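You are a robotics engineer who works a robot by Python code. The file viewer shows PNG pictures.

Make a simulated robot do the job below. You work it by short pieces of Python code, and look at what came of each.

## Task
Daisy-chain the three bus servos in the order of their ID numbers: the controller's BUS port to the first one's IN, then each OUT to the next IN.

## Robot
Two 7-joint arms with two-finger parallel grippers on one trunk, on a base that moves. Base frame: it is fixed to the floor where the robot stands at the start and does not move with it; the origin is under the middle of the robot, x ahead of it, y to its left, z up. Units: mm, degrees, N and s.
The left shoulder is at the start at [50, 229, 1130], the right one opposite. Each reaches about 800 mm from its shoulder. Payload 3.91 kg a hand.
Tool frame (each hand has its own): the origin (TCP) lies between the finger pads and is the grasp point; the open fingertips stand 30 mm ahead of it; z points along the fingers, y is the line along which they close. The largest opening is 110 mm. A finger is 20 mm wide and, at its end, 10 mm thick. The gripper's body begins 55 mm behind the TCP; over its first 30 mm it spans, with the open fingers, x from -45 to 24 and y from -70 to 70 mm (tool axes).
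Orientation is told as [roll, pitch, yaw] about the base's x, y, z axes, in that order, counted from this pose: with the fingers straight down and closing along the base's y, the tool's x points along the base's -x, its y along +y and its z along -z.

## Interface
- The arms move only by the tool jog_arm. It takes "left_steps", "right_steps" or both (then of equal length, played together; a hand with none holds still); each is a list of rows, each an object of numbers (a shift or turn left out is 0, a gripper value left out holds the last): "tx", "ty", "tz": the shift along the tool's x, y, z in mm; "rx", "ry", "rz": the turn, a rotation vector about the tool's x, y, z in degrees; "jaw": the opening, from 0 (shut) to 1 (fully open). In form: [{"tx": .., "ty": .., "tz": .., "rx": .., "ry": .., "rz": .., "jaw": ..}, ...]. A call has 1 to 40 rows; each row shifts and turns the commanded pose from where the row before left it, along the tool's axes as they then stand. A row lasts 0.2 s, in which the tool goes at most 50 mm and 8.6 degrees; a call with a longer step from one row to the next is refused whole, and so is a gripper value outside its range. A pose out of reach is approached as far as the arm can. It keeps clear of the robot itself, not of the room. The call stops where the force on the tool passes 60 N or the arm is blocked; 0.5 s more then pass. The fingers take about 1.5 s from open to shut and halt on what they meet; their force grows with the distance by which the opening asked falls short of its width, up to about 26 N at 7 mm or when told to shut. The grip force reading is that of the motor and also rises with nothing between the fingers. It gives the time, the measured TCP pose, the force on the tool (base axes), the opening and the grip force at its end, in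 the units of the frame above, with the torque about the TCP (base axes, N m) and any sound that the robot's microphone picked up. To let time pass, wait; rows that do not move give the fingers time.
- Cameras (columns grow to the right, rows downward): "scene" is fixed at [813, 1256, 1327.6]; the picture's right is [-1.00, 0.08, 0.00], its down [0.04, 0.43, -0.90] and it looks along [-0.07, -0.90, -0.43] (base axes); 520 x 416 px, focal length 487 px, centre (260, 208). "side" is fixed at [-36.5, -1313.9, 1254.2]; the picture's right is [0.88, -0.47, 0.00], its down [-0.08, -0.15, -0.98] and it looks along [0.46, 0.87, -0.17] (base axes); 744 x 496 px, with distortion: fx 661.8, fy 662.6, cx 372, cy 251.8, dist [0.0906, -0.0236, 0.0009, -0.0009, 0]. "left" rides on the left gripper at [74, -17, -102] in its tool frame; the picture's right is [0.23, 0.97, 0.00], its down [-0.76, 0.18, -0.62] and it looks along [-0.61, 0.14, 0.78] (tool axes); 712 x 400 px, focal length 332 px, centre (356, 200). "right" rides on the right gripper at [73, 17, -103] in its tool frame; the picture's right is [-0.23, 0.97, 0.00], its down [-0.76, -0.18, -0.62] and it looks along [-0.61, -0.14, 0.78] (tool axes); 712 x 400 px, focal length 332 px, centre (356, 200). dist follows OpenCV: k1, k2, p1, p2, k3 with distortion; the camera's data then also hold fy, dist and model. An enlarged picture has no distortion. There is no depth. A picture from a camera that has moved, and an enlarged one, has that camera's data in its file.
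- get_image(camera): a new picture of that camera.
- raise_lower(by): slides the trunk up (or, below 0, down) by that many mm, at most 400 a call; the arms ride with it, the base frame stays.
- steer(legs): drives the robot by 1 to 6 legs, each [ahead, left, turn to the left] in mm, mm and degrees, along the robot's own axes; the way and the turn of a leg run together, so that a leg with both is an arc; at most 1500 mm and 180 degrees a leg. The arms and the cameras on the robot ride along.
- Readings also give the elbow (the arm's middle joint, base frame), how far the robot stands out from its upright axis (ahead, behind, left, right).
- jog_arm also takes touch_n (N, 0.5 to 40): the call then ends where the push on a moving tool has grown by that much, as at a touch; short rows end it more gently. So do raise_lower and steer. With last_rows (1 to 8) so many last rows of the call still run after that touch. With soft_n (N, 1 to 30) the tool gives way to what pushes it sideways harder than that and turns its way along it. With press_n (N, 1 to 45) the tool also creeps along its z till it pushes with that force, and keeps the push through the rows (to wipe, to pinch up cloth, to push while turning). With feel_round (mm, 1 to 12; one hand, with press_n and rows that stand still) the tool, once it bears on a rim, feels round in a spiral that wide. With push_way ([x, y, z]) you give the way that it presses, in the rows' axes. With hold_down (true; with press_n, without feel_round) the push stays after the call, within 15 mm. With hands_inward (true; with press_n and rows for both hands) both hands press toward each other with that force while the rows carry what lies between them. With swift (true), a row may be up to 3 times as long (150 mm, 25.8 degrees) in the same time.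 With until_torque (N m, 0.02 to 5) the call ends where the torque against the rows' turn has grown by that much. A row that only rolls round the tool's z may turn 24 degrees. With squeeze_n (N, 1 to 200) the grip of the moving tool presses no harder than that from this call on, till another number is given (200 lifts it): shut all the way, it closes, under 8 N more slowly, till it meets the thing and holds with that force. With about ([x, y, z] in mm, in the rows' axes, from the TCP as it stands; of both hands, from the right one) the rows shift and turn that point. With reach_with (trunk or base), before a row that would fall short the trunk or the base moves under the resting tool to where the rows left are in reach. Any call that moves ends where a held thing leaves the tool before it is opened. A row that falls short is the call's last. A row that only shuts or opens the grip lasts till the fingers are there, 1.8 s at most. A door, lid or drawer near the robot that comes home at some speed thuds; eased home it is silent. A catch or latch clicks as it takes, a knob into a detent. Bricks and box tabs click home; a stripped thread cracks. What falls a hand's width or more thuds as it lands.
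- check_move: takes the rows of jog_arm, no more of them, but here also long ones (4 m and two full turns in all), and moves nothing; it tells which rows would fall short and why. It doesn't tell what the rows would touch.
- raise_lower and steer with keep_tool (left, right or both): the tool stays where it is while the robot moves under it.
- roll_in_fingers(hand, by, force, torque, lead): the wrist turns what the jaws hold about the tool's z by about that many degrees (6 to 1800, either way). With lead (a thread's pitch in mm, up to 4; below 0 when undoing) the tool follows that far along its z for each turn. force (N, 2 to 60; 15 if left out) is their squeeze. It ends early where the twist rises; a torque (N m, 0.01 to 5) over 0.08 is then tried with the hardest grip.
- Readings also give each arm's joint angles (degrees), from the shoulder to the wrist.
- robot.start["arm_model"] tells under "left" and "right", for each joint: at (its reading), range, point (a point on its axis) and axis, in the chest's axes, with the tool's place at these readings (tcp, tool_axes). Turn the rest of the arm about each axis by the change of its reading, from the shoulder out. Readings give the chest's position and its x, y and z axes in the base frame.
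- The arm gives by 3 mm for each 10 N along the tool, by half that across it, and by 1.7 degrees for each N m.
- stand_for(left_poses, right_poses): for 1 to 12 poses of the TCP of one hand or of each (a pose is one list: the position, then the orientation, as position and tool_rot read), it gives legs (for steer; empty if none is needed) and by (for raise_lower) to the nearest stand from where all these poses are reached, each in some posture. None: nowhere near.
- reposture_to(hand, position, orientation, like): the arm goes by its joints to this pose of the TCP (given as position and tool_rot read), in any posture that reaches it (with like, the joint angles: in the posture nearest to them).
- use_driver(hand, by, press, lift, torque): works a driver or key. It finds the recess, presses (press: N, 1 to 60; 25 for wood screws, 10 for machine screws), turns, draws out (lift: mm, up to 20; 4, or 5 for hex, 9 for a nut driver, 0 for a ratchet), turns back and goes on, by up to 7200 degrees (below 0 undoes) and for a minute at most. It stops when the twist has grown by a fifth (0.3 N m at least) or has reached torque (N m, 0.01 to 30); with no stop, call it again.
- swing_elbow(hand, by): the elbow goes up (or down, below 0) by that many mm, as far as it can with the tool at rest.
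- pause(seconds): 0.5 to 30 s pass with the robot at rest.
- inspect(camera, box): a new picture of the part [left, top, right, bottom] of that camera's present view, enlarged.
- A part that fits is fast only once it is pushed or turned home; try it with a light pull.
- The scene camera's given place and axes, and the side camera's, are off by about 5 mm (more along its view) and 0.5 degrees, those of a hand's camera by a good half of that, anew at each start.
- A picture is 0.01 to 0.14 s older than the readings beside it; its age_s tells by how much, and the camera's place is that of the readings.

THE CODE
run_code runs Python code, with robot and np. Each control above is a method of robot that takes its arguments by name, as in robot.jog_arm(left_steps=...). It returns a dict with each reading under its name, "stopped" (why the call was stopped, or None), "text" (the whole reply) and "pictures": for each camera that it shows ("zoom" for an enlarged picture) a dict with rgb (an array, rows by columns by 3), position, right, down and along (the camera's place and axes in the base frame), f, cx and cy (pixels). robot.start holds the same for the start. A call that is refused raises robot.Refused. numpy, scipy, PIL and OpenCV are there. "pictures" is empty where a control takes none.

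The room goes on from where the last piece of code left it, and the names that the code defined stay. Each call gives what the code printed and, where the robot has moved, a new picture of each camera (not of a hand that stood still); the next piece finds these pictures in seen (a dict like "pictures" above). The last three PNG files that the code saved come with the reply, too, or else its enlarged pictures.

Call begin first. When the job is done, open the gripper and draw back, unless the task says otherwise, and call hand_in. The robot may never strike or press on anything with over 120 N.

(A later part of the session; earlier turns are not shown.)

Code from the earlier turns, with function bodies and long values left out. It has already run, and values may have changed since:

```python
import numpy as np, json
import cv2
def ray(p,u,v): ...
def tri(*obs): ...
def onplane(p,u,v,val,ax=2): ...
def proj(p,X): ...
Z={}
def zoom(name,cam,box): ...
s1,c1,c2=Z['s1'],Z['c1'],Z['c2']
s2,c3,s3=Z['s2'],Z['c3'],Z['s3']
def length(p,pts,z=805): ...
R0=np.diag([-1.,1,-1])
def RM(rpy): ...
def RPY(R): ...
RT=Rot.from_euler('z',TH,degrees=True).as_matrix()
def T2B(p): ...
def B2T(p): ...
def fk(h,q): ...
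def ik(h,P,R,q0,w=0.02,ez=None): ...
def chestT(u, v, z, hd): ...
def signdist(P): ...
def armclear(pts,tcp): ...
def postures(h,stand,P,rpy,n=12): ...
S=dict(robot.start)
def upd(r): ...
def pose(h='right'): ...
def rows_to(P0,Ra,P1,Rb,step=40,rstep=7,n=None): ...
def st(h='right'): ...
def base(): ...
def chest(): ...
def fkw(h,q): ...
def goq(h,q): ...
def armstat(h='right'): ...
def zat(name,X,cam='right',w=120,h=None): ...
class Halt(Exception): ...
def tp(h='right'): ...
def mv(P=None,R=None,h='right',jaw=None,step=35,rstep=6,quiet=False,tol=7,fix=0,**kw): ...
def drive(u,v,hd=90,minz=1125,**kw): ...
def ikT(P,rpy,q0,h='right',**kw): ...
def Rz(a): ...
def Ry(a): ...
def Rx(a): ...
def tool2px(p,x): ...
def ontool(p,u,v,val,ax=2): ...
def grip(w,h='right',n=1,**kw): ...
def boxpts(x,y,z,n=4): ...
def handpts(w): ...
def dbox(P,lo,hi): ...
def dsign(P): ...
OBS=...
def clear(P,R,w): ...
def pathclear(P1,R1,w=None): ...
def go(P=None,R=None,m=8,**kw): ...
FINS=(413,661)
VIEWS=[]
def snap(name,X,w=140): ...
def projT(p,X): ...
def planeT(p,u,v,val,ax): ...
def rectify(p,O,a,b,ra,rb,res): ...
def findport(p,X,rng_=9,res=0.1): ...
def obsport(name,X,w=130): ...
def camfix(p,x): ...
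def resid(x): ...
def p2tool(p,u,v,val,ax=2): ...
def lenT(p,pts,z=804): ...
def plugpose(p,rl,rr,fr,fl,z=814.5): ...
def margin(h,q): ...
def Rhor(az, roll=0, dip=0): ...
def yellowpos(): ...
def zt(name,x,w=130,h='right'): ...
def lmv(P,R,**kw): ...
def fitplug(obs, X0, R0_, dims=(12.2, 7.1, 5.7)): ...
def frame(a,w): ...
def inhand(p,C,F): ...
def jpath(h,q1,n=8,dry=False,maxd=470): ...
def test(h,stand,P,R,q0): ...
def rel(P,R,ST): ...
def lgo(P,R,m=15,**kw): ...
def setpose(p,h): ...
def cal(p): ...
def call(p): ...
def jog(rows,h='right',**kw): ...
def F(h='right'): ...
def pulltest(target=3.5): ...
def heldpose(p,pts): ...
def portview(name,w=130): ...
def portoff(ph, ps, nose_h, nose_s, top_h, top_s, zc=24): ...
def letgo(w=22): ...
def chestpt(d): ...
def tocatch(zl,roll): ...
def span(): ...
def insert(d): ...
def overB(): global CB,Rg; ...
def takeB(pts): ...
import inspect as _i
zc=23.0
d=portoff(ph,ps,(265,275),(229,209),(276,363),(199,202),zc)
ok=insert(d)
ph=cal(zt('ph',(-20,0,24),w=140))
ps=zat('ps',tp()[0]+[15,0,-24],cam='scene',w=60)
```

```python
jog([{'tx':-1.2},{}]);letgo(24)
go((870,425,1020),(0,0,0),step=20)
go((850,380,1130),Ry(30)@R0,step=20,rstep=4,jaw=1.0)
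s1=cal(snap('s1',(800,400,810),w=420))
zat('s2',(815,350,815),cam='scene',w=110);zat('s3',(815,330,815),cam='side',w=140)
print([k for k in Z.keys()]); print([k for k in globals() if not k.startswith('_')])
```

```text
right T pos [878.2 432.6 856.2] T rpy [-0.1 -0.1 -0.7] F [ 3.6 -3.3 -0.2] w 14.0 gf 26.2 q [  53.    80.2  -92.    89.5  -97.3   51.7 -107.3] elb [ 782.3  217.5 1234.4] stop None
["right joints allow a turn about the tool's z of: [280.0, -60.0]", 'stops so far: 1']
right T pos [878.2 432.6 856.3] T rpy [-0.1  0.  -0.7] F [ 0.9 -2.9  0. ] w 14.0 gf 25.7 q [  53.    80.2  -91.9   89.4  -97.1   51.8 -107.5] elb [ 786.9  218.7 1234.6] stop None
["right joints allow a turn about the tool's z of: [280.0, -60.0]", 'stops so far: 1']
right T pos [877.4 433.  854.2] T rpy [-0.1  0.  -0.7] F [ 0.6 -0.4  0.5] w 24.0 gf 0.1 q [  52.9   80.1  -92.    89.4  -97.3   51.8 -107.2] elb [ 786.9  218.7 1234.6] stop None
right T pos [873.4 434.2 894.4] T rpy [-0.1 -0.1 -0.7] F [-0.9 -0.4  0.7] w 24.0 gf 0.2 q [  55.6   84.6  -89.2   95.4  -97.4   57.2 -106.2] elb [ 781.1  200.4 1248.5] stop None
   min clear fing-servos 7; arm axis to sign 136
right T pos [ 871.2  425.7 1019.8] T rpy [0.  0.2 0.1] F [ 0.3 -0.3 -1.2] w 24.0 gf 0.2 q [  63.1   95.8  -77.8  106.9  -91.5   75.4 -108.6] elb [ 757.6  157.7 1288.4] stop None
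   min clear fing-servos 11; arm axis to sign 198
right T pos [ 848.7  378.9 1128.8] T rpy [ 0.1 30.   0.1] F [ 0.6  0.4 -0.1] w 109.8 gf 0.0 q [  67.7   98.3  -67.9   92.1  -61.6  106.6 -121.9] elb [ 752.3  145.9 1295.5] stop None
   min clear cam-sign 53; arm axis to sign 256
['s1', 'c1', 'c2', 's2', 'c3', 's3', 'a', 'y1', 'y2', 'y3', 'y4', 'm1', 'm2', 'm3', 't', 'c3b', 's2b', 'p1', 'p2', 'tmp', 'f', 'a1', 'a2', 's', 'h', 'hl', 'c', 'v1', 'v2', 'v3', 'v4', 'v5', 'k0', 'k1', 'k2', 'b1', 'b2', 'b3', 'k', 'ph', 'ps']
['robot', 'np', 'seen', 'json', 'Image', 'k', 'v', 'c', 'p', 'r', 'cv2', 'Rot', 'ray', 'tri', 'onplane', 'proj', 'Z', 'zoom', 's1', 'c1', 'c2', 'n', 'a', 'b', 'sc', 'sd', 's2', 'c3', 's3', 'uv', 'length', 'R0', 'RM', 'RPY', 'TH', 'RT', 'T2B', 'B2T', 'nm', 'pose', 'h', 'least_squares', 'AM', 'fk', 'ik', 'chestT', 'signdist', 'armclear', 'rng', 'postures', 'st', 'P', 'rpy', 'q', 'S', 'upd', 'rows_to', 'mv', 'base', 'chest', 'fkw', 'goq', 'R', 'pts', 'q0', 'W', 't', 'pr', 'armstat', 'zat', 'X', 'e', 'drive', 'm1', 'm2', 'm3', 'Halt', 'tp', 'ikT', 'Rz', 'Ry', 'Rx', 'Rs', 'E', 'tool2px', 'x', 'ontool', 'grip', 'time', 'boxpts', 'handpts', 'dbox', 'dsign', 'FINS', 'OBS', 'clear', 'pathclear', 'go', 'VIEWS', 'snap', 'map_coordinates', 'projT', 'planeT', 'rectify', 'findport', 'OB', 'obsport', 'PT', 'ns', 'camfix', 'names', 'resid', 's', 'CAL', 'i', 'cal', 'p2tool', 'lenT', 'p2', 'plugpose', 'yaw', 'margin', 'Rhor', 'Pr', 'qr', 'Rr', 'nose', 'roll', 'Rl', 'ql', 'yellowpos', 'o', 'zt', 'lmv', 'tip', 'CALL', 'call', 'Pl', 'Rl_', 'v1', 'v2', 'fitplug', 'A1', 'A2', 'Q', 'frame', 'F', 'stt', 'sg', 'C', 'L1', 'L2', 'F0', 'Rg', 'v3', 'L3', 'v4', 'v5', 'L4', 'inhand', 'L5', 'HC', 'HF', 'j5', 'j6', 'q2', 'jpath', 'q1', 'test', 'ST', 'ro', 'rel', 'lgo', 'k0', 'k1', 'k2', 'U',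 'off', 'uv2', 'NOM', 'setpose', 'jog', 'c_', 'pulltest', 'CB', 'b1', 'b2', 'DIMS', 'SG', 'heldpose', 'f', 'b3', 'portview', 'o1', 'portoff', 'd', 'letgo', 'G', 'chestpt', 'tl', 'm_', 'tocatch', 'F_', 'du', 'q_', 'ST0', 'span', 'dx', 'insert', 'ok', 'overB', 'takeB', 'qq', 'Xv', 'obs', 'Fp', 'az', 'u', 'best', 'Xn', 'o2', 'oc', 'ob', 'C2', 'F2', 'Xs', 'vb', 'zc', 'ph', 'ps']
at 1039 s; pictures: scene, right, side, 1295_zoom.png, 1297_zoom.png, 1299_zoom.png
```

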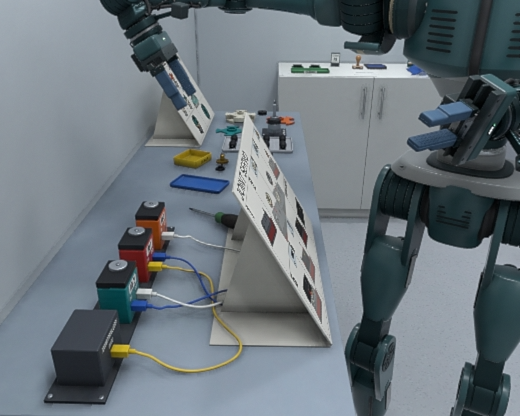

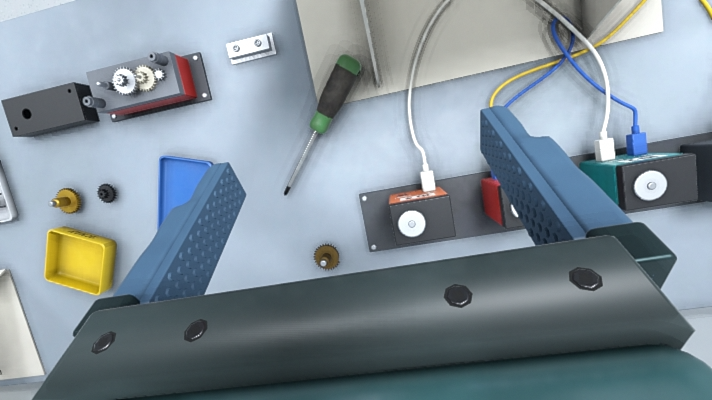

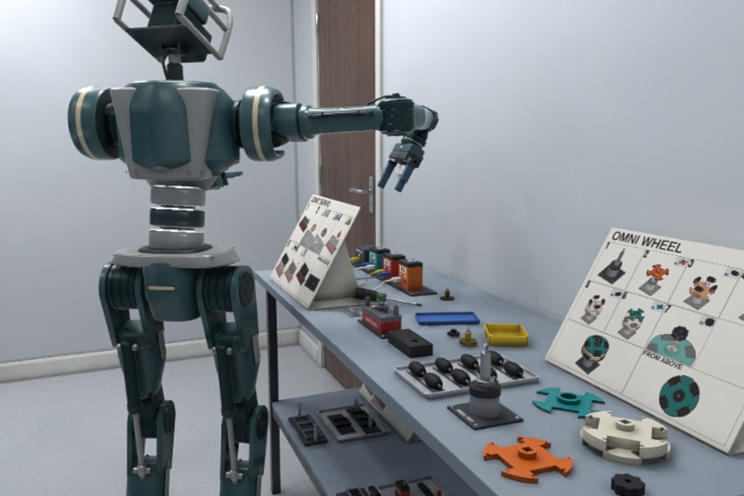

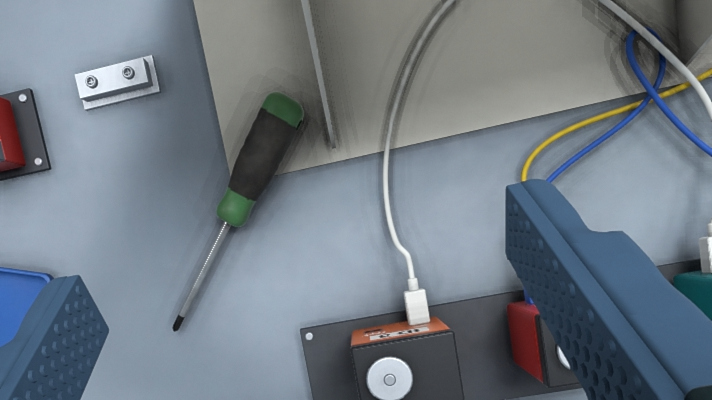

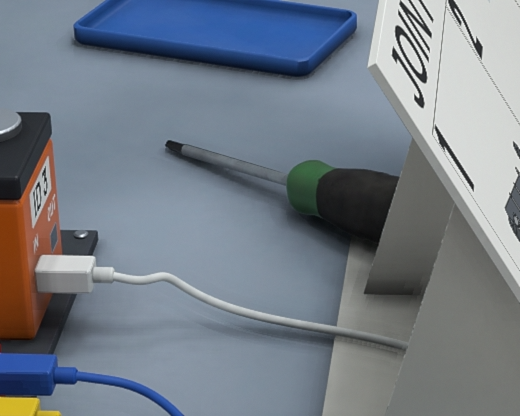

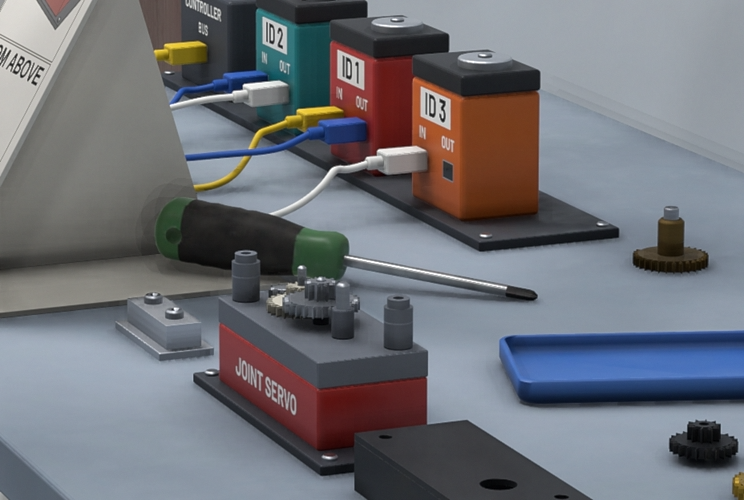

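```python
from PIL import Image
def show(name,ims,H=500):
    L=[cv2.resize(i,(int(i.shape[1]*H/i.shape[0]),H),interpolation=cv2.INTER_CUBIC) for i in ims]
    Image.fromarray(np.hstack(L).astype(np.uint8)).save(name+'.png')
sp=robot.start['pictures']
show('o1',[sp['scene']['rgb'][170:300,130:290],seen['scene']['rgb'][170:300,130:290]])
show('o2',[sp['side']['rgb'][240:340,320:470],seen['side']['rgb'][240:340,320:470]],H=450)
show('o3',[s2['rgb'],s3['rgb'],c3['rgb']],H=450)
for nme,pp in [('s2',s2),('s3',s3),('c1',c1),('c2',c2),('c3',c3)]+[(k,Z[k]) for k in ['c3b','s2b','a','t','m1','m2','m3']]:
    print(nme,B2T(np.array(pp['position'])),pp['f'],projT(pp,(839,440,815))[0],pp['rgb'].shape)
```

```text
s2 [  103.3 -1310.3  1254.2] 2075.3 [538.8 319.8] (500, 744, 3)
s3 [  103.3 -1310.3  1254.2] 1980.1 [219.2 108.8] (500, 744, 3)
c1 [ 674.9 1335.3 1327.6] 1689.6 [496. 178.] (416, 520, 3)
c2 [ 674.9 1335.3 1327.6] 1689.6 [669.3  39.3] (416, 520, 3)
c3 [ 674.9 1335.3 1327.6] 779.8 [136.9 226.1] (416, 520, 3)
c3b [ 674.9 1335.3 1327.6] 779.8 [136.9 226.1] (416, 520, 3)
s2b [  103.3 -1310.3  1254.2] 4929.6 [322.9 170.2] (500, 744, 3)
a [  103.3 -1310.3  1254.2] 1364.1 [399.3  76.6] (500, 744, 3)
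t [ 893.8  677.8 1191.7] 577.1 [561.  129.3] (400, 712, 3)
m1 [ 674.9 1335.3 1327.6] 724.1 [205.2 210. ] (416, 520, 3)
m2 [  103.3 -1310.3  1254.2] 2371.2 [455.4 383.3] (500, 744, 3)
m3 [ 674.9 1335.3 1327.6] 2112.0 [360.1 265.8] (416, 520, 3)
at 1039 s; pictures: o1.png, o2.png, o3.png
```

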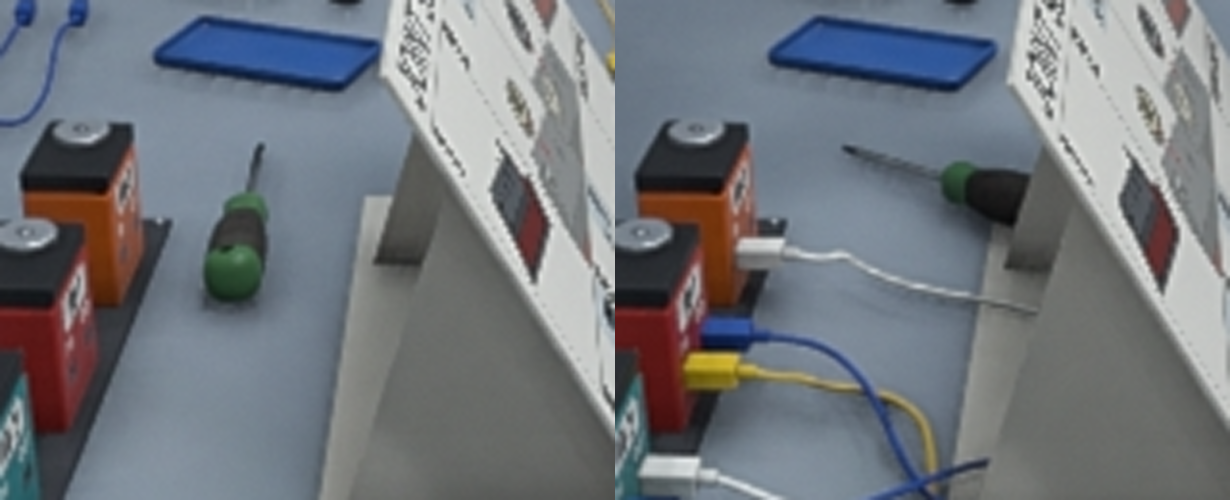

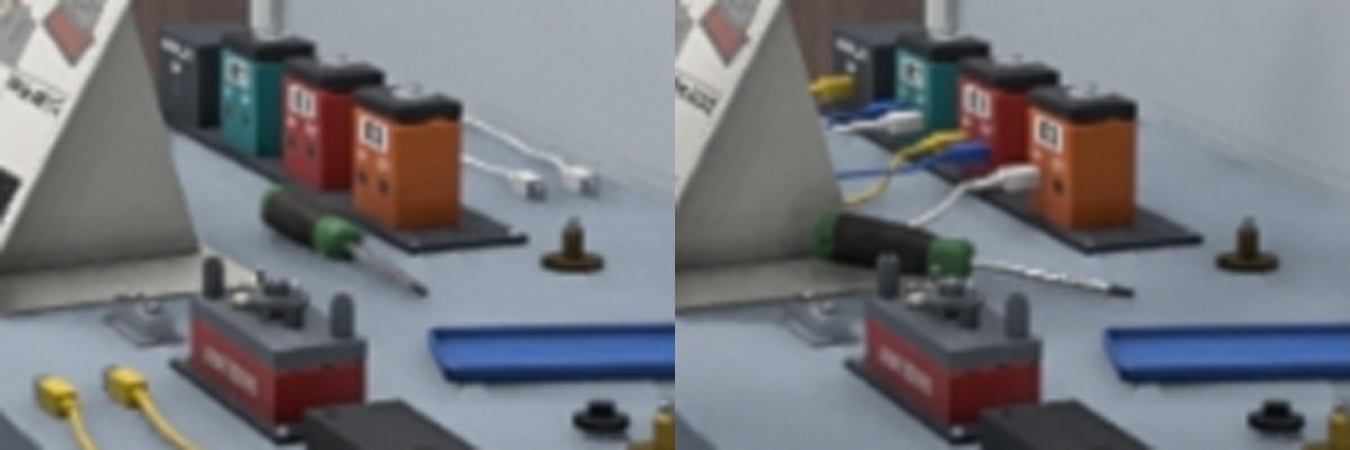

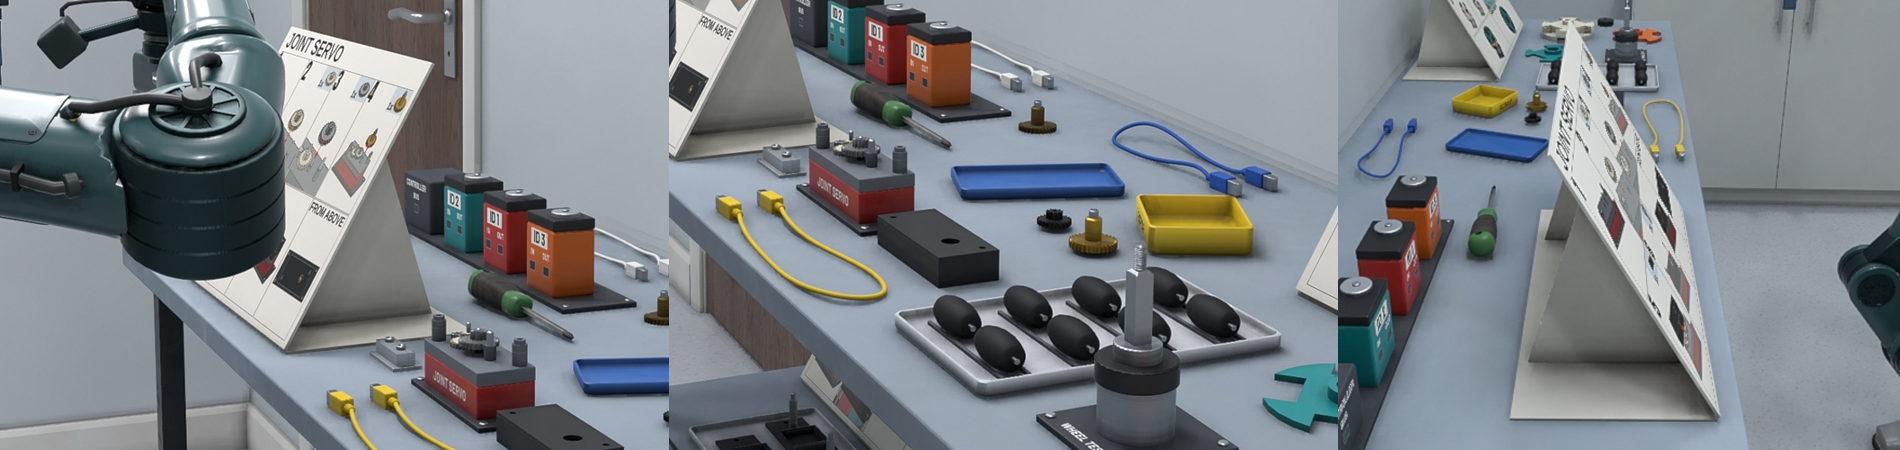

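```python
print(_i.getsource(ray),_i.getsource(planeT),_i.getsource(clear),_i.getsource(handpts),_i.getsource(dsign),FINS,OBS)
def both(ps_,pd_,a,b,z):
    out=[]
    if a: out.append(('scene',planeT(ps_,*a,z)))
    if b: out.append(('side',planeT(pd_,*b,z)))
    if a and b:
        X,e=tri((ps_,*a),(pd_,*b));out.append(('tri',B2T(X),e))
    print(out)
print('orig');both(sp['scene'],sp['side'],(190.6,241),(379.6,285.1),818);both(sp['scene'],sp['side'],(194.5,222),(398.9,294),812);both(sp['scene'],sp['side'],(197.9,207.7),(415.1,305.1),802)
print('now');both(seen['scene'],seen['side'],None,(351.1,292.4),820);both(seen['scene'],seen['side'],(214.8,216.8),(386,297.6),813);both(seen['scene'],seen['side'],(189,208.7),(422,305.1),802)
print('hand',planeT(s1,290,96,820),planeT(s1,229,223,813),planeT(s1,176,331,802))
print('cable',[planeT(s1,*a,z) for a,z in [((414,285),832),((410,258),832),((390,225),820),((386,160),808),((400,80),805)]])
print('fin',planeT(s1,334,148,802),'plate corner',planeT(s1,232,182,802),'rail corner',planeT(s1,301,329,805))
```

```text
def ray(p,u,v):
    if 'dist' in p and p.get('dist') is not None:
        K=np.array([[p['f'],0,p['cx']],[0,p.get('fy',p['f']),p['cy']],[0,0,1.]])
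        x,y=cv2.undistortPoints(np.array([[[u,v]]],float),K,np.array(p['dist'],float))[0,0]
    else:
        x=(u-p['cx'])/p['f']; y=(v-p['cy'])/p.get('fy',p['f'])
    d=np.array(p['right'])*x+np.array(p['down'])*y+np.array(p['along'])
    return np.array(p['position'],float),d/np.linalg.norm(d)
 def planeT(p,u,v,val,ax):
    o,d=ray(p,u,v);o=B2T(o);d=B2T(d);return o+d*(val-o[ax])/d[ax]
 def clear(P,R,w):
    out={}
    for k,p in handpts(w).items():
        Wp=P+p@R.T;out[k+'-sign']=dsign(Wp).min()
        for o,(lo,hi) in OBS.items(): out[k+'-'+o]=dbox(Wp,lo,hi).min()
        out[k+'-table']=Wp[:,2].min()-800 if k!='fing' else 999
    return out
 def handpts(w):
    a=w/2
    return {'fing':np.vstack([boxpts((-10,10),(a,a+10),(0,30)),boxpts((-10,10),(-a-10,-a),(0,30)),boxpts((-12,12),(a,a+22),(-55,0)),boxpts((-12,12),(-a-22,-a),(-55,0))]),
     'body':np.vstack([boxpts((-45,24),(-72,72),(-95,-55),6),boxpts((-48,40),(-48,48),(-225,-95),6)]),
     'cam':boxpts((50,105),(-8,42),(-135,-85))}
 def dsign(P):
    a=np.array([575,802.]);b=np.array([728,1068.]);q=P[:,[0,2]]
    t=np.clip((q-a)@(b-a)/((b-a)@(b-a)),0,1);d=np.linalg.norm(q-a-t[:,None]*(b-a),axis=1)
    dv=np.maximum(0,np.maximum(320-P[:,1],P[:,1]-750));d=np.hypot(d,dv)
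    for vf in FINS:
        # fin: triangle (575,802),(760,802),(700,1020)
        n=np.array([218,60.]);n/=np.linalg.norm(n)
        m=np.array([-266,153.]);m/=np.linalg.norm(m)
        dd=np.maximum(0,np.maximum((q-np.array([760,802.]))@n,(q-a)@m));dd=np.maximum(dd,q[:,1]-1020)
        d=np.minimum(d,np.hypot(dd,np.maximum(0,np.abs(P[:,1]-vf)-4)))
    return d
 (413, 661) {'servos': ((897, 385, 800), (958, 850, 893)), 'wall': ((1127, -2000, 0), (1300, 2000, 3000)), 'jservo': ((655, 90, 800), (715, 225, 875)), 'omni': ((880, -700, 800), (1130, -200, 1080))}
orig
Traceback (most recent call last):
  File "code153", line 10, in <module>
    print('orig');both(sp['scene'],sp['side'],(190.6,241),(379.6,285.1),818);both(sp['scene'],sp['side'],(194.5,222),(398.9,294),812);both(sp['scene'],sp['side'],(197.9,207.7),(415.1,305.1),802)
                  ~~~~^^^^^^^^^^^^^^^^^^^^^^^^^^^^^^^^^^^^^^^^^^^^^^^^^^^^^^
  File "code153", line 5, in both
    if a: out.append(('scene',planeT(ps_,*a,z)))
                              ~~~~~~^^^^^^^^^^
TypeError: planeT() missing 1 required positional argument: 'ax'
at 1039 s; pictures: none, as the robot has not moved
```

```python
def pz(p,u,v,z): return planeT(p,u,v,z,2)
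def both(ps_,pd_,a,b,z):
    out=[]
    if a: out.append(('scene',pz(ps_,*a,z)))
    if b: out.append(('side',pz(pd_,*b,z)))
    if a and b:
        X,e=tri((ps_,*a),(pd_,*b));out.append(('tri',B2T(X),e))
    print(out)
print('orig');both(sp['scene'],sp['side'],(190.6,241),(379.6,285.1),818);both(sp['scene'],sp['side'],(194.5,222),(398.9,294),812);both(sp['scene'],sp['side'],(197.9,207.7),(415.1,305.1),802)
print('now');both(seen['scene'],seen['side'],None,(351.1,292.4),820);both(seen['scene'],seen['side'],(214.8,216.8),(386,297.6),813);both(seen['scene'],seen['side'],(189,208.7),(422,305.1),802)
print('hand',pz(s1,290,96,820),pz(s1,229,223,813),pz(s1,176,331,802))
print('cable',[pz(s1,*a,z) for a,z in [((414,285),832),((410,258),832),((390,225),820),((386,160),808),((400,80),805)]])
print('fin',pz(s1,334,148,802),'plate corner',pz(s1,232,182,802),'rail corner',pz(s1,301,329,805))
print('plug scene',pz(Z['s2'],95,265,838),'cable scene',[pz(Z['s2'],*a,z) for a,z in [((160,277),832),((230,311),820),((335,332),808)]])
```

```text
orig
[('scene', array([843.5, 444. , 818. ])), ('side', array([834.4, 457.7, 818. ])), ('tri', array([837.6, 455.4, 821.2]), array([4.9, 4.9]))]
[('scene', array([850. , 345.6, 812. ])), ('side', array([852.1, 357.3, 812. ])), ('tri', array([849. , 350. , 814.1]), array([0.3, 0.3]))]
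[('scene', array([856.2, 249.4, 802. ])), ('side', array([857.8, 262.7, 802. ])), ('tri', array([854.8, 255.4, 804.5]), array([0.6, 0.6]))]
now
[('side', array([721.6, 394.4, 820. ]))]
[('scene', array([806. , 320.1, 813. ])), ('side', array([800.1, 328.3, 813. ])), ('tri', array([802.6, 327.7, 814.8]), array([3.1, 3.1]))]
[('scene', array([877.4, 255.7, 802. ])), ('side', array([875.2, 255.9, 802. ])), ('tri', array([876.5, 257.2, 802.1]), array([0.8, 0.8]))]
hand [713.8 367.6 820. ] [794.1 302.3 813. ] [871.1 237.4 802. ]
cable [array([866.4, 433.3, 832. ]), array([846.4, 433.5, 832. ]), array([819.9, 423.9, 820. ]), array([771.3, 429.6, 808. ]), array([716.3, 449.3, 805. ])]
fin [753.5 392.6 802. ] plate corner [762.4 308.9 802. ] rail corner [887.3 341.6 805. ]
plug scene [875.6 450.9 838. ] cable scene [array([847.4, 450.2, 832. ]), array([816. , 458.6, 820. ]), array([770.4, 455.2, 808. ])]
at 1039 s; pictures: none, as the robot has not moved
```

```python
def crop(p,X,wmm=160,out=420):
    c=projT(p,X)[0];d=np.linalg.norm(B2T(np.array(p['position']))-np.array(X));s=p['f']/d*wmm
    M=np.array([[out/s,0,out/2-c[0]*out/s],[0,out/s,out/2-c[1]*out/s]])
    return cv2.warpAffine(p['rgb'],M,(out,out),flags=cv2.INTER_CUBIC)
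ims=[]
for k,pp in [('c1',c1),('c3',c3),('s2',s2),('s3',s3)]+[(k,Z[k]) for k in ['c3b','s2b','a','t','m1','m2','m3','p1','p2','tmp','f','a1','a2','s','h']]:
    try:
        c=projT(pp,(845,420,815))[0];H,W=pp['rgb'].shape[:2]
        if -30<c[0]<W+30 and -30<c[1]<H+30:
            im=crop(pp,(845,420,815)).copy();cv2.putText(im,k,(5,25),0,0.9,(255,255,0),2);ims.append(im)
    except Exception as e: print(k,e)
while len(ims)%4: ims.append(np.zeros_like(ims[0]))
Image.fromarray(np.vstack([np.hstack(ims[i:i+4]) for i in range(0,len(ims),4)])).save('hist.png')
print(VIEWS)
```

```text
['p1', 'p2', 'tmp', 'tmp', 'tmp', 'tmp', 'tmp', 'tmp', 'tmp', 'tmp', 'tmp', 'tmp', 'tmp', 'tmp', 'tmp', 'tmp', 'tmp', 'tmp', 'tmp', 'tmp', 'tmp', 'tmp', 'tmp', 'tmp', 'tmp', 'a1', 'a2', 'a1', 'a1', 'a1', 'a1', 'a1', 'a1', 'a1', 'a1', 'a1', 'v1', 'v2', 'v1', 'v2', 'v3', 'tmp', 'k1', 'b1', 'b2', 'tmp', 'k1', 'a1', 'v1', 'v2', 'v1', 'v2', 'v1', 'v2', 'k1', 'b2', 'k1', 'a1', 'v1', 'v1', 'v1', 'v2', 'v3', 'v4', 'b2', 's1']
at 1039 s; pictures: hist.png
```

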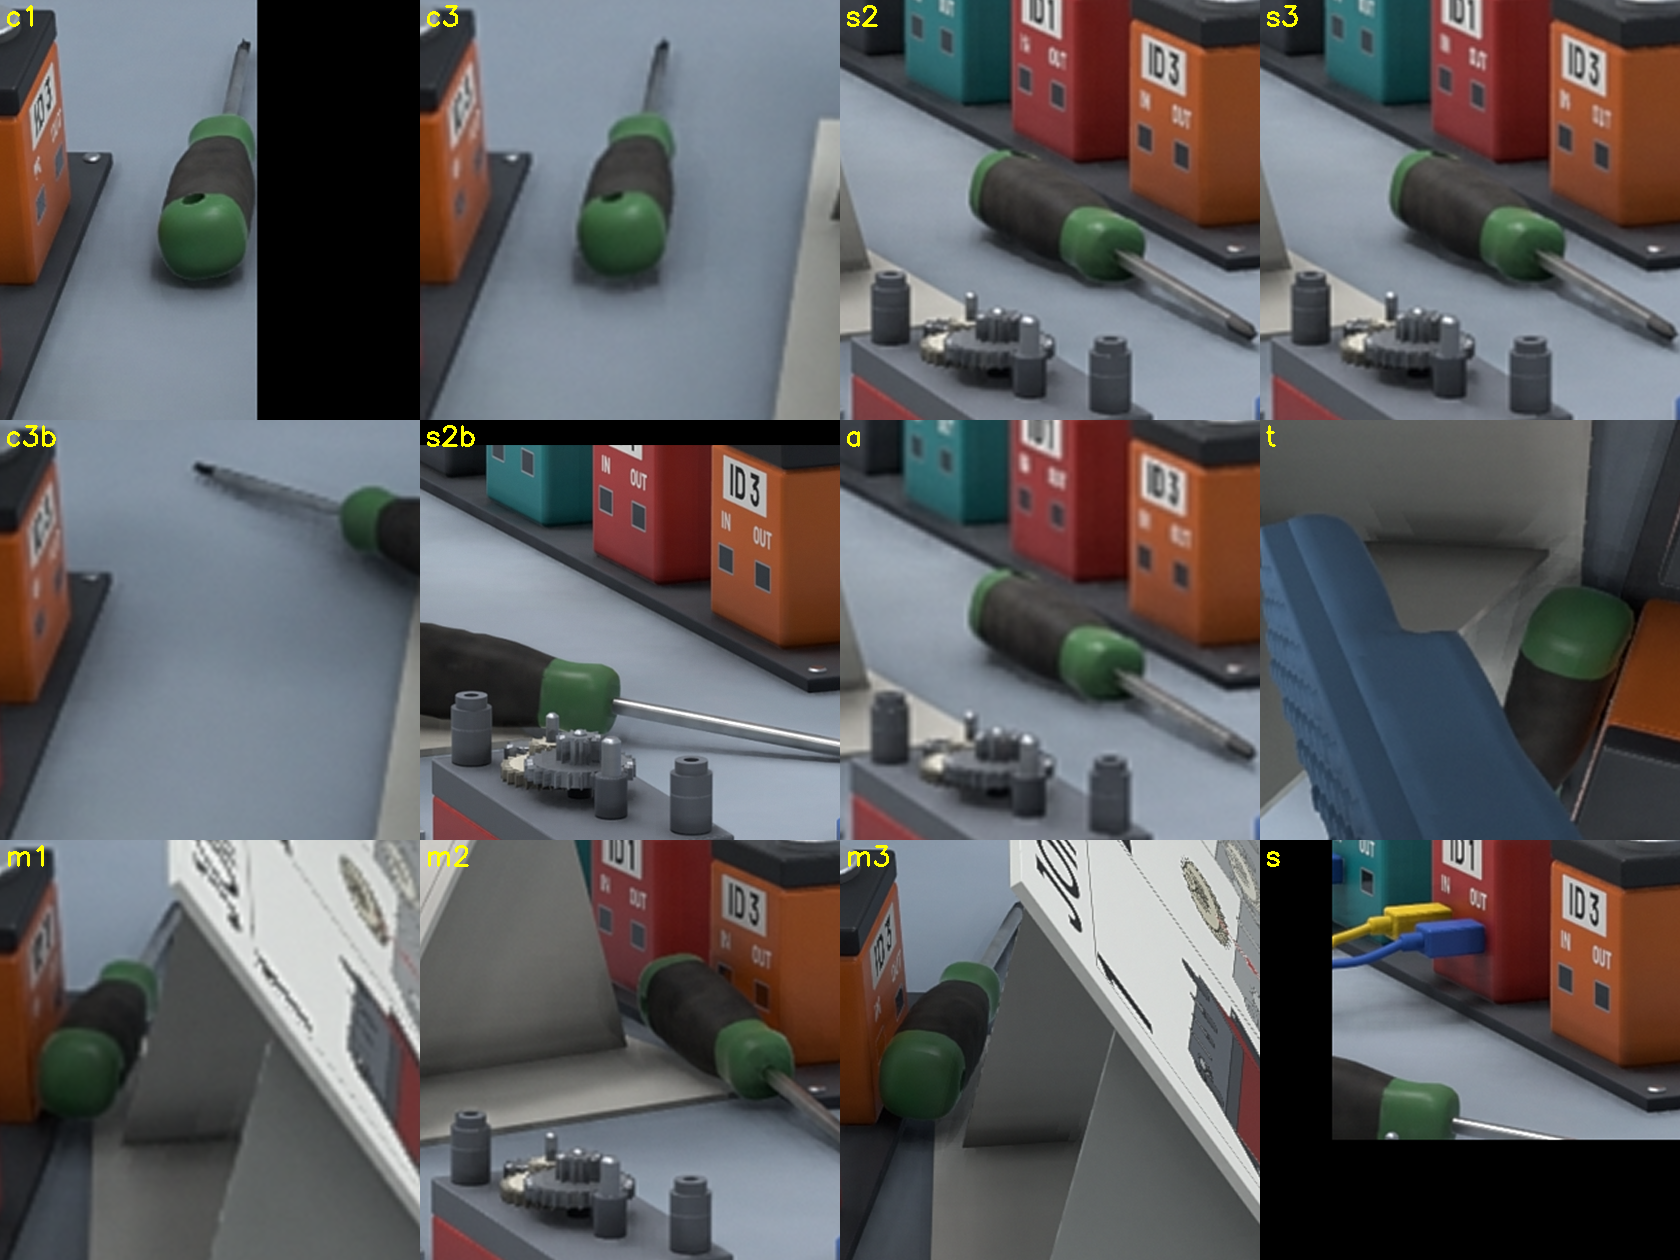

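```python
src=_i.getsource(dsign).replace('320-P','296-P');exec(src);FINS=(393,413,641,661)
HE=np.array([713.8,367.6,820.]);TP=np.array([871.1,237.4,802.]);A=(TP-HE)/np.linalg.norm(TP-HE);az=np.degrees(np.arctan2(A[1],A[0]));print(az)
G=HE+A*64
Rs=Rz(az+180)@Ry(-20)@R0
print({k:round(v) for k,v in clear(G-Rs[:,2]*18,Rs,52).items() if v<90})
go((850,340,1170),(0,0,-80),jaw=0.55,step=20,rstep=6)
go((840,310,1150),(0,0,-160),step=20,rstep=6)
go(G-Rs[:,2]*210+[25,0,0],Rs,step=20,rstep=5)
g1=cal(snap('g1',G,w=260))
```

```text
-39.61516068751738
{'fing-sign': 30, 'fing-servos': 88, 'fing-jservo': 61, 'body-sign': 46, 'body-servos': 59, 'body-jservo': 38, 'body-table': 75, 'cam-jservo': 88, 'cam-table': 75}
right T pos [ 851.2  339.8 1170.5] T rpy [  0.   0. -80.] F [ 0.9 -0.2  0.3] w 60.9 gf 0.1 q [ 70.6 114.4 -61.9 114.1 -78.5  96.2 -37.7] elb [ 697.1   84.5 1323.1] stop None
   min clear fing-sign 88; arm axis to sign 284
right T pos [ 838.4  309.8 1151.4] T rpy [  -0.1    0.  -160.1] F [-0.9  0.  -0.7] w 60.9 gf 0.1 q [ 66.2 122.6 -65.6 117.9 -76.9  87.6  37.8] elb [ 662.1   65.  1348.4] stop None
   min clear fing-sign 99; arm axis to sign 287
right T pos [ 844.   280.9 1010.8] T rpy [  0.3 -20.  140.3] F [-0.3 -0.2  0.5] w 60.9 gf 0.1 q [ 63.2 117.4 -93.6 101.6 -60.9  65.8  71.7] elb [ 687.5   81.1 1332.6] stop None
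   min clear body-sign 76; arm axis to sign 211
at 1049 s; pictures: scene, right, side, 1308_zoom.png
```

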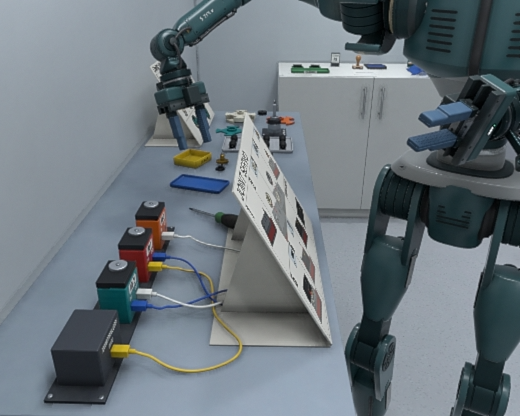

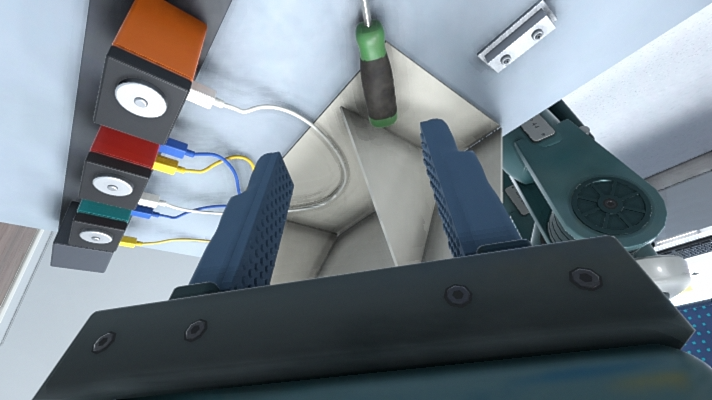

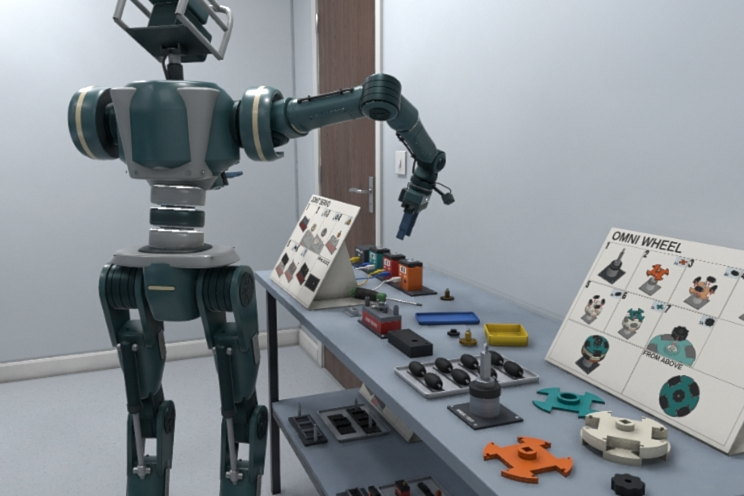

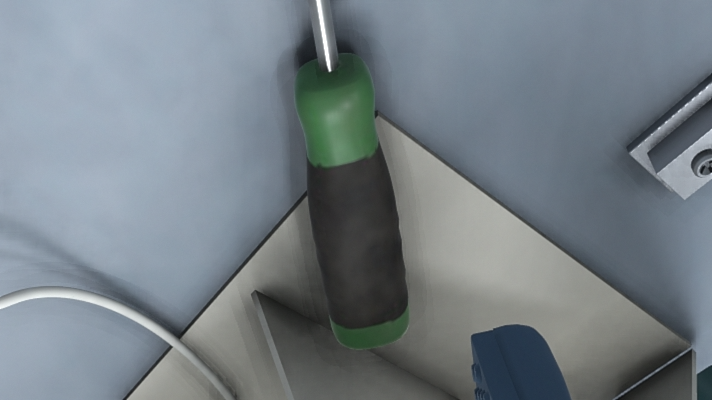

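```python
Xc,e=tri((g1,331,67),(s1,228,224));Xc=B2T(Xc);print(Xc,e)
print(pz(g1,331,67,813),pz(g1,370,330,820),pz(g1,308,200,816),pz(g1,394,190,816),pz(g1,379,113,803),pz(g1,254,292,803))
a1_=pz(g1,331,67,813);a2_=pz(g1,370,330,820);A=(a1_-a2_)/np.linalg.norm(a1_-a2_);az=np.degrees(np.arctan2(A[1],A[0]));print(az)
G=a1_-A*42;print(G)
Rs=Rz(az+180)@Ry(-20)@R0
Pg=G-Rs[:,2]*((836.5-G[2])/np.cos(np.radians(20)))
go(Pg-Rs[:,2]*60,Rs,step=15,jaw=0.5,fix=1)
g2=cal(snap('g2',G,w=260))
```

```text
[794.4 301.2 812.9] [0.3 0.3]
[794.2 301.  813. ] [716.6 369.8 820. ] [772.  339.7 816. ] [750.5 319.7 816. ] [766.8 307.3 803. ] [755.8 391.8 803. ]
-41.56734608714052
[762.8 328.8 815.8]
right T pos [784.  309.  892.2] T rpy [  0.  -19.7 138.4] F [-0.4 -0.   0.7] w 54.9 gf 0.0 q [  58.4  106.4 -110.6  106.4  -65.    38.4   78. ] elb [ 725.5  114.  1307.7] stop None
   min clear body-sign 43; arm axis to sign 107
at 1052 s; pictures: scene, right, side, 1314_zoom.png
```

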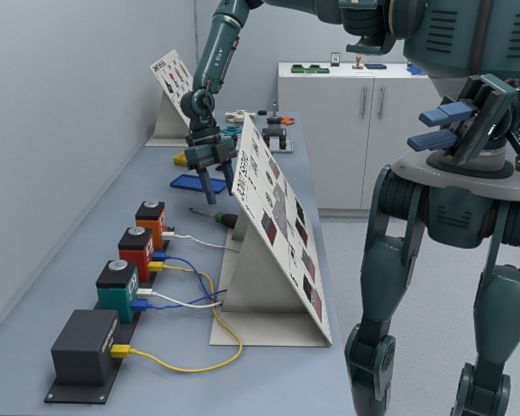

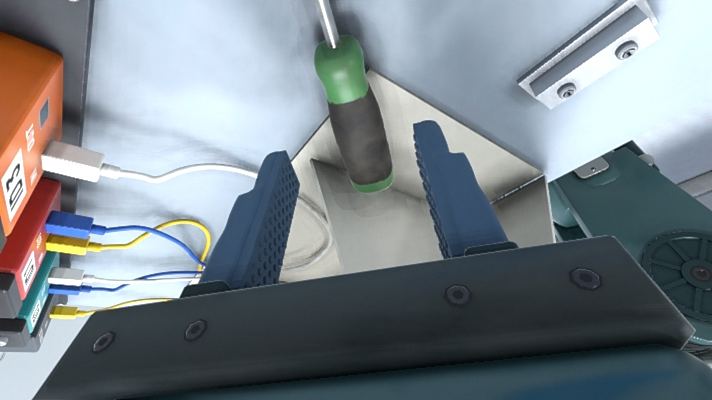

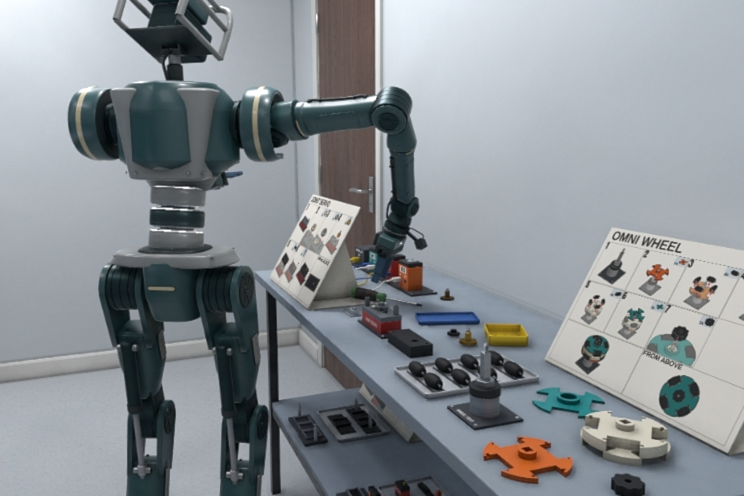

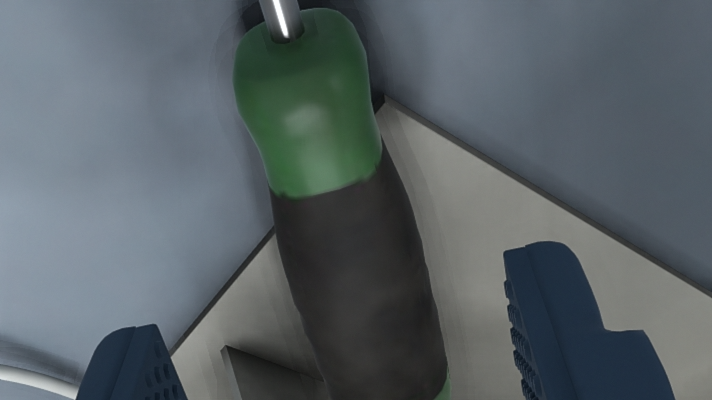

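```python
print(pz(g2,286,36,813),pz(g2,282,270,816),pz(g2,421,240,816))
Rs=Rz(az+180)@Ry(-26)@R0
Pg=G-Rs[:,2]*((836.5-G[2])/np.cos(np.radians(26)))
qq,e=ikT(Pg,Rs,S['right_joint angles']);p_,_,pts=fkw('right',qq);W=pts@RT;print(qq,e,dsign(np.linspace(W[3],W[5],20)).min(),{k:round(v) for k,v in clear(Pg,Rs,55).items() if v<70})
go(Pg-Rs[:,2]*55,Rs,step=10,rstep=3)
go(Pg,Rs,step=7,touch_n=4)
g3=cal(snap('g3',G,w=300));zat('k',G,cam='side',w=110)
```

```text
[795.7 302.6 813. ] [766.8 348.8 816. ] [746.1 324.9 816. ]
[  58.2   95.2 -120.8   97.   -43.4   31.2   59. ] 0.012879078977826497 103.98977911452518 {'fing-sign': 32, 'fing-jservo': 60, 'body-sign': 57, 'body-servos': 59, 'body-jservo': 39, 'cam-table': 67}
right T pos [787.7 306.  887. ] T rpy [ -0.1 -26.5 138.6] F [-0.5  0.6 -0.2] w 54.9 gf 0.1 q [  62.6  104.8 -116.2   99.9  -50.4   41.9   63.1] elb [ 727.3  112.2 1298.4] stop None
   min clear body-sign 43; arm axis to sign 127
right T pos [771.5 324.3 836.2] T rpy [  0.2 -26.1 138.5] F [-0.5  0.2  0.3] w 54.9 gf 0.0 q [  60.5   95.1 -122.7   96.6  -43.8   31.8   59.5] elb [ 757.3  151.5 1275.7] stop None
   min clear fing-sign 32; arm axis to sign 105
at 1055 s; pictures: scene, right, side, 1321_zoom.png, 1323_zoom.png
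```

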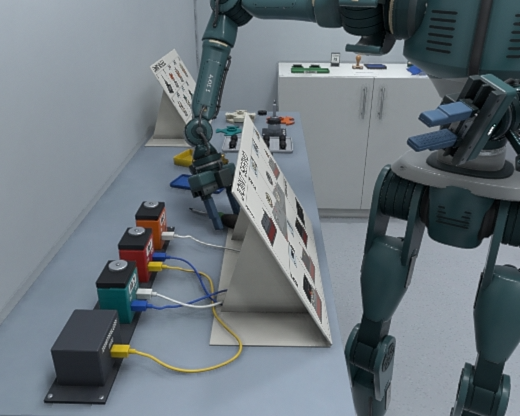

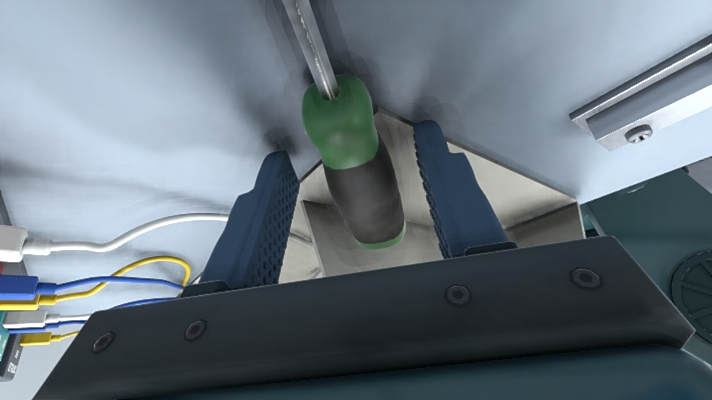

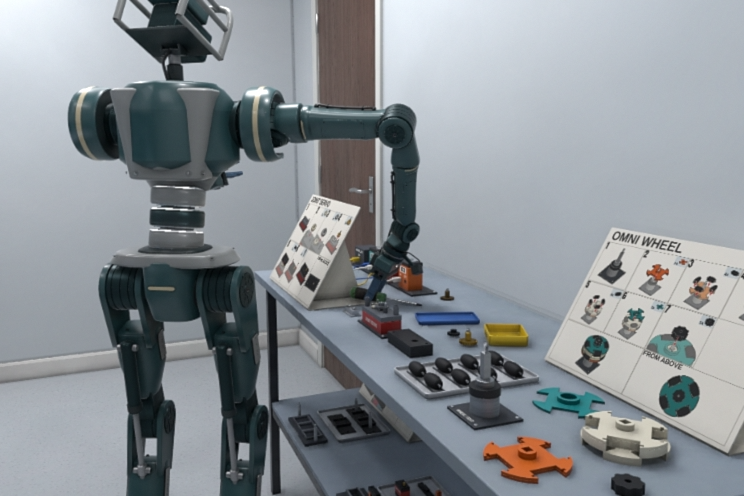

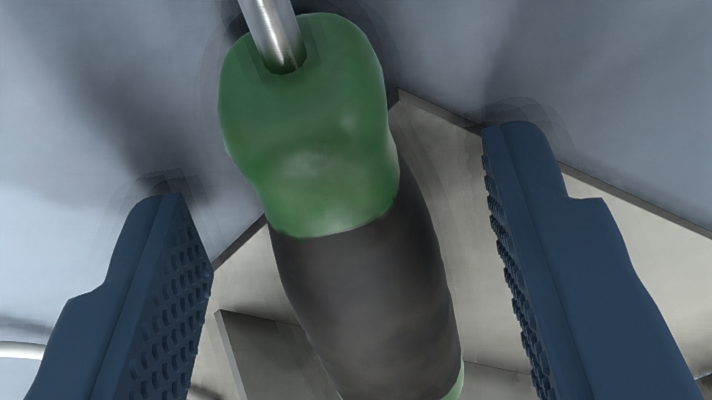

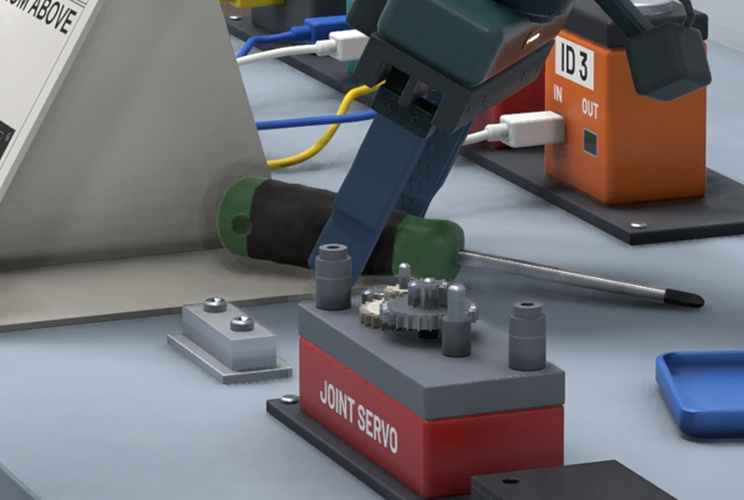

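```python
grip(40);grip(0,n=3)
P,R=tp()
if not 22<S['right_gripper_width']<34: raise Halt('grip')
go(P+[4,-6,14],R,step=4,touch_n=5)
go(P+[55,-35,75],R,step=10,touch_n=5)
g3=cal(zt('g3',(0,0,23),w=400));zat('k',tp()[0],cam='side',w=110);zat('k2',tp()[0],cam='scene',w=110)
```

```text
right T pos [771.1 324.1 836.2] T rpy [  0.  -25.9 138.5] F [ 0.4  0.1 -0.5] w 39.8 gf 0.0 q [  60.3   95.2 -122.6   96.9  -44.2   31.4   59.8] elb [ 756.   152.  1273.6] stop None
right T pos [771.  324.2 836.3] T rpy [  0.  -25.9 138.5] F [ 0.4  0.2 -0.4] w 28.2 gf 25.6 q [  60.3   95.2 -122.6   96.9  -44.2   31.4   59.8] elb [ 756.   152.  1273.6] stop None
right T pos [774.  316.1 850.2] T rpy [  0.  -25.9 138.5] F [ 0.2 -0.4 -0.8] w 28.2 gf 25.7 q [  60.3   98.2 -120.4   98.2  -46.6   33.9   61.2] elb [ 749.6  139.2 1282. ] stop None
   min clear fing-sign 35; arm axis to sign 109
right T pos [826.3 289.9 911.1] T rpy [  0.  -25.9 138.5] F [ 0.4  0.4 -0.6] w 28.2 gf 26.2 q [  65.6  106.3 -113.7   93.3  -49.7   50.9   60.7] elb [ 726.9  110.1 1298. ] stop None
   min clear body-jservo 44; arm axis to sign 165
at 1063 s; pictures: scene, right, side, 1332_zoom.png, 1334_zoom.png, 1336_zoom.png
```

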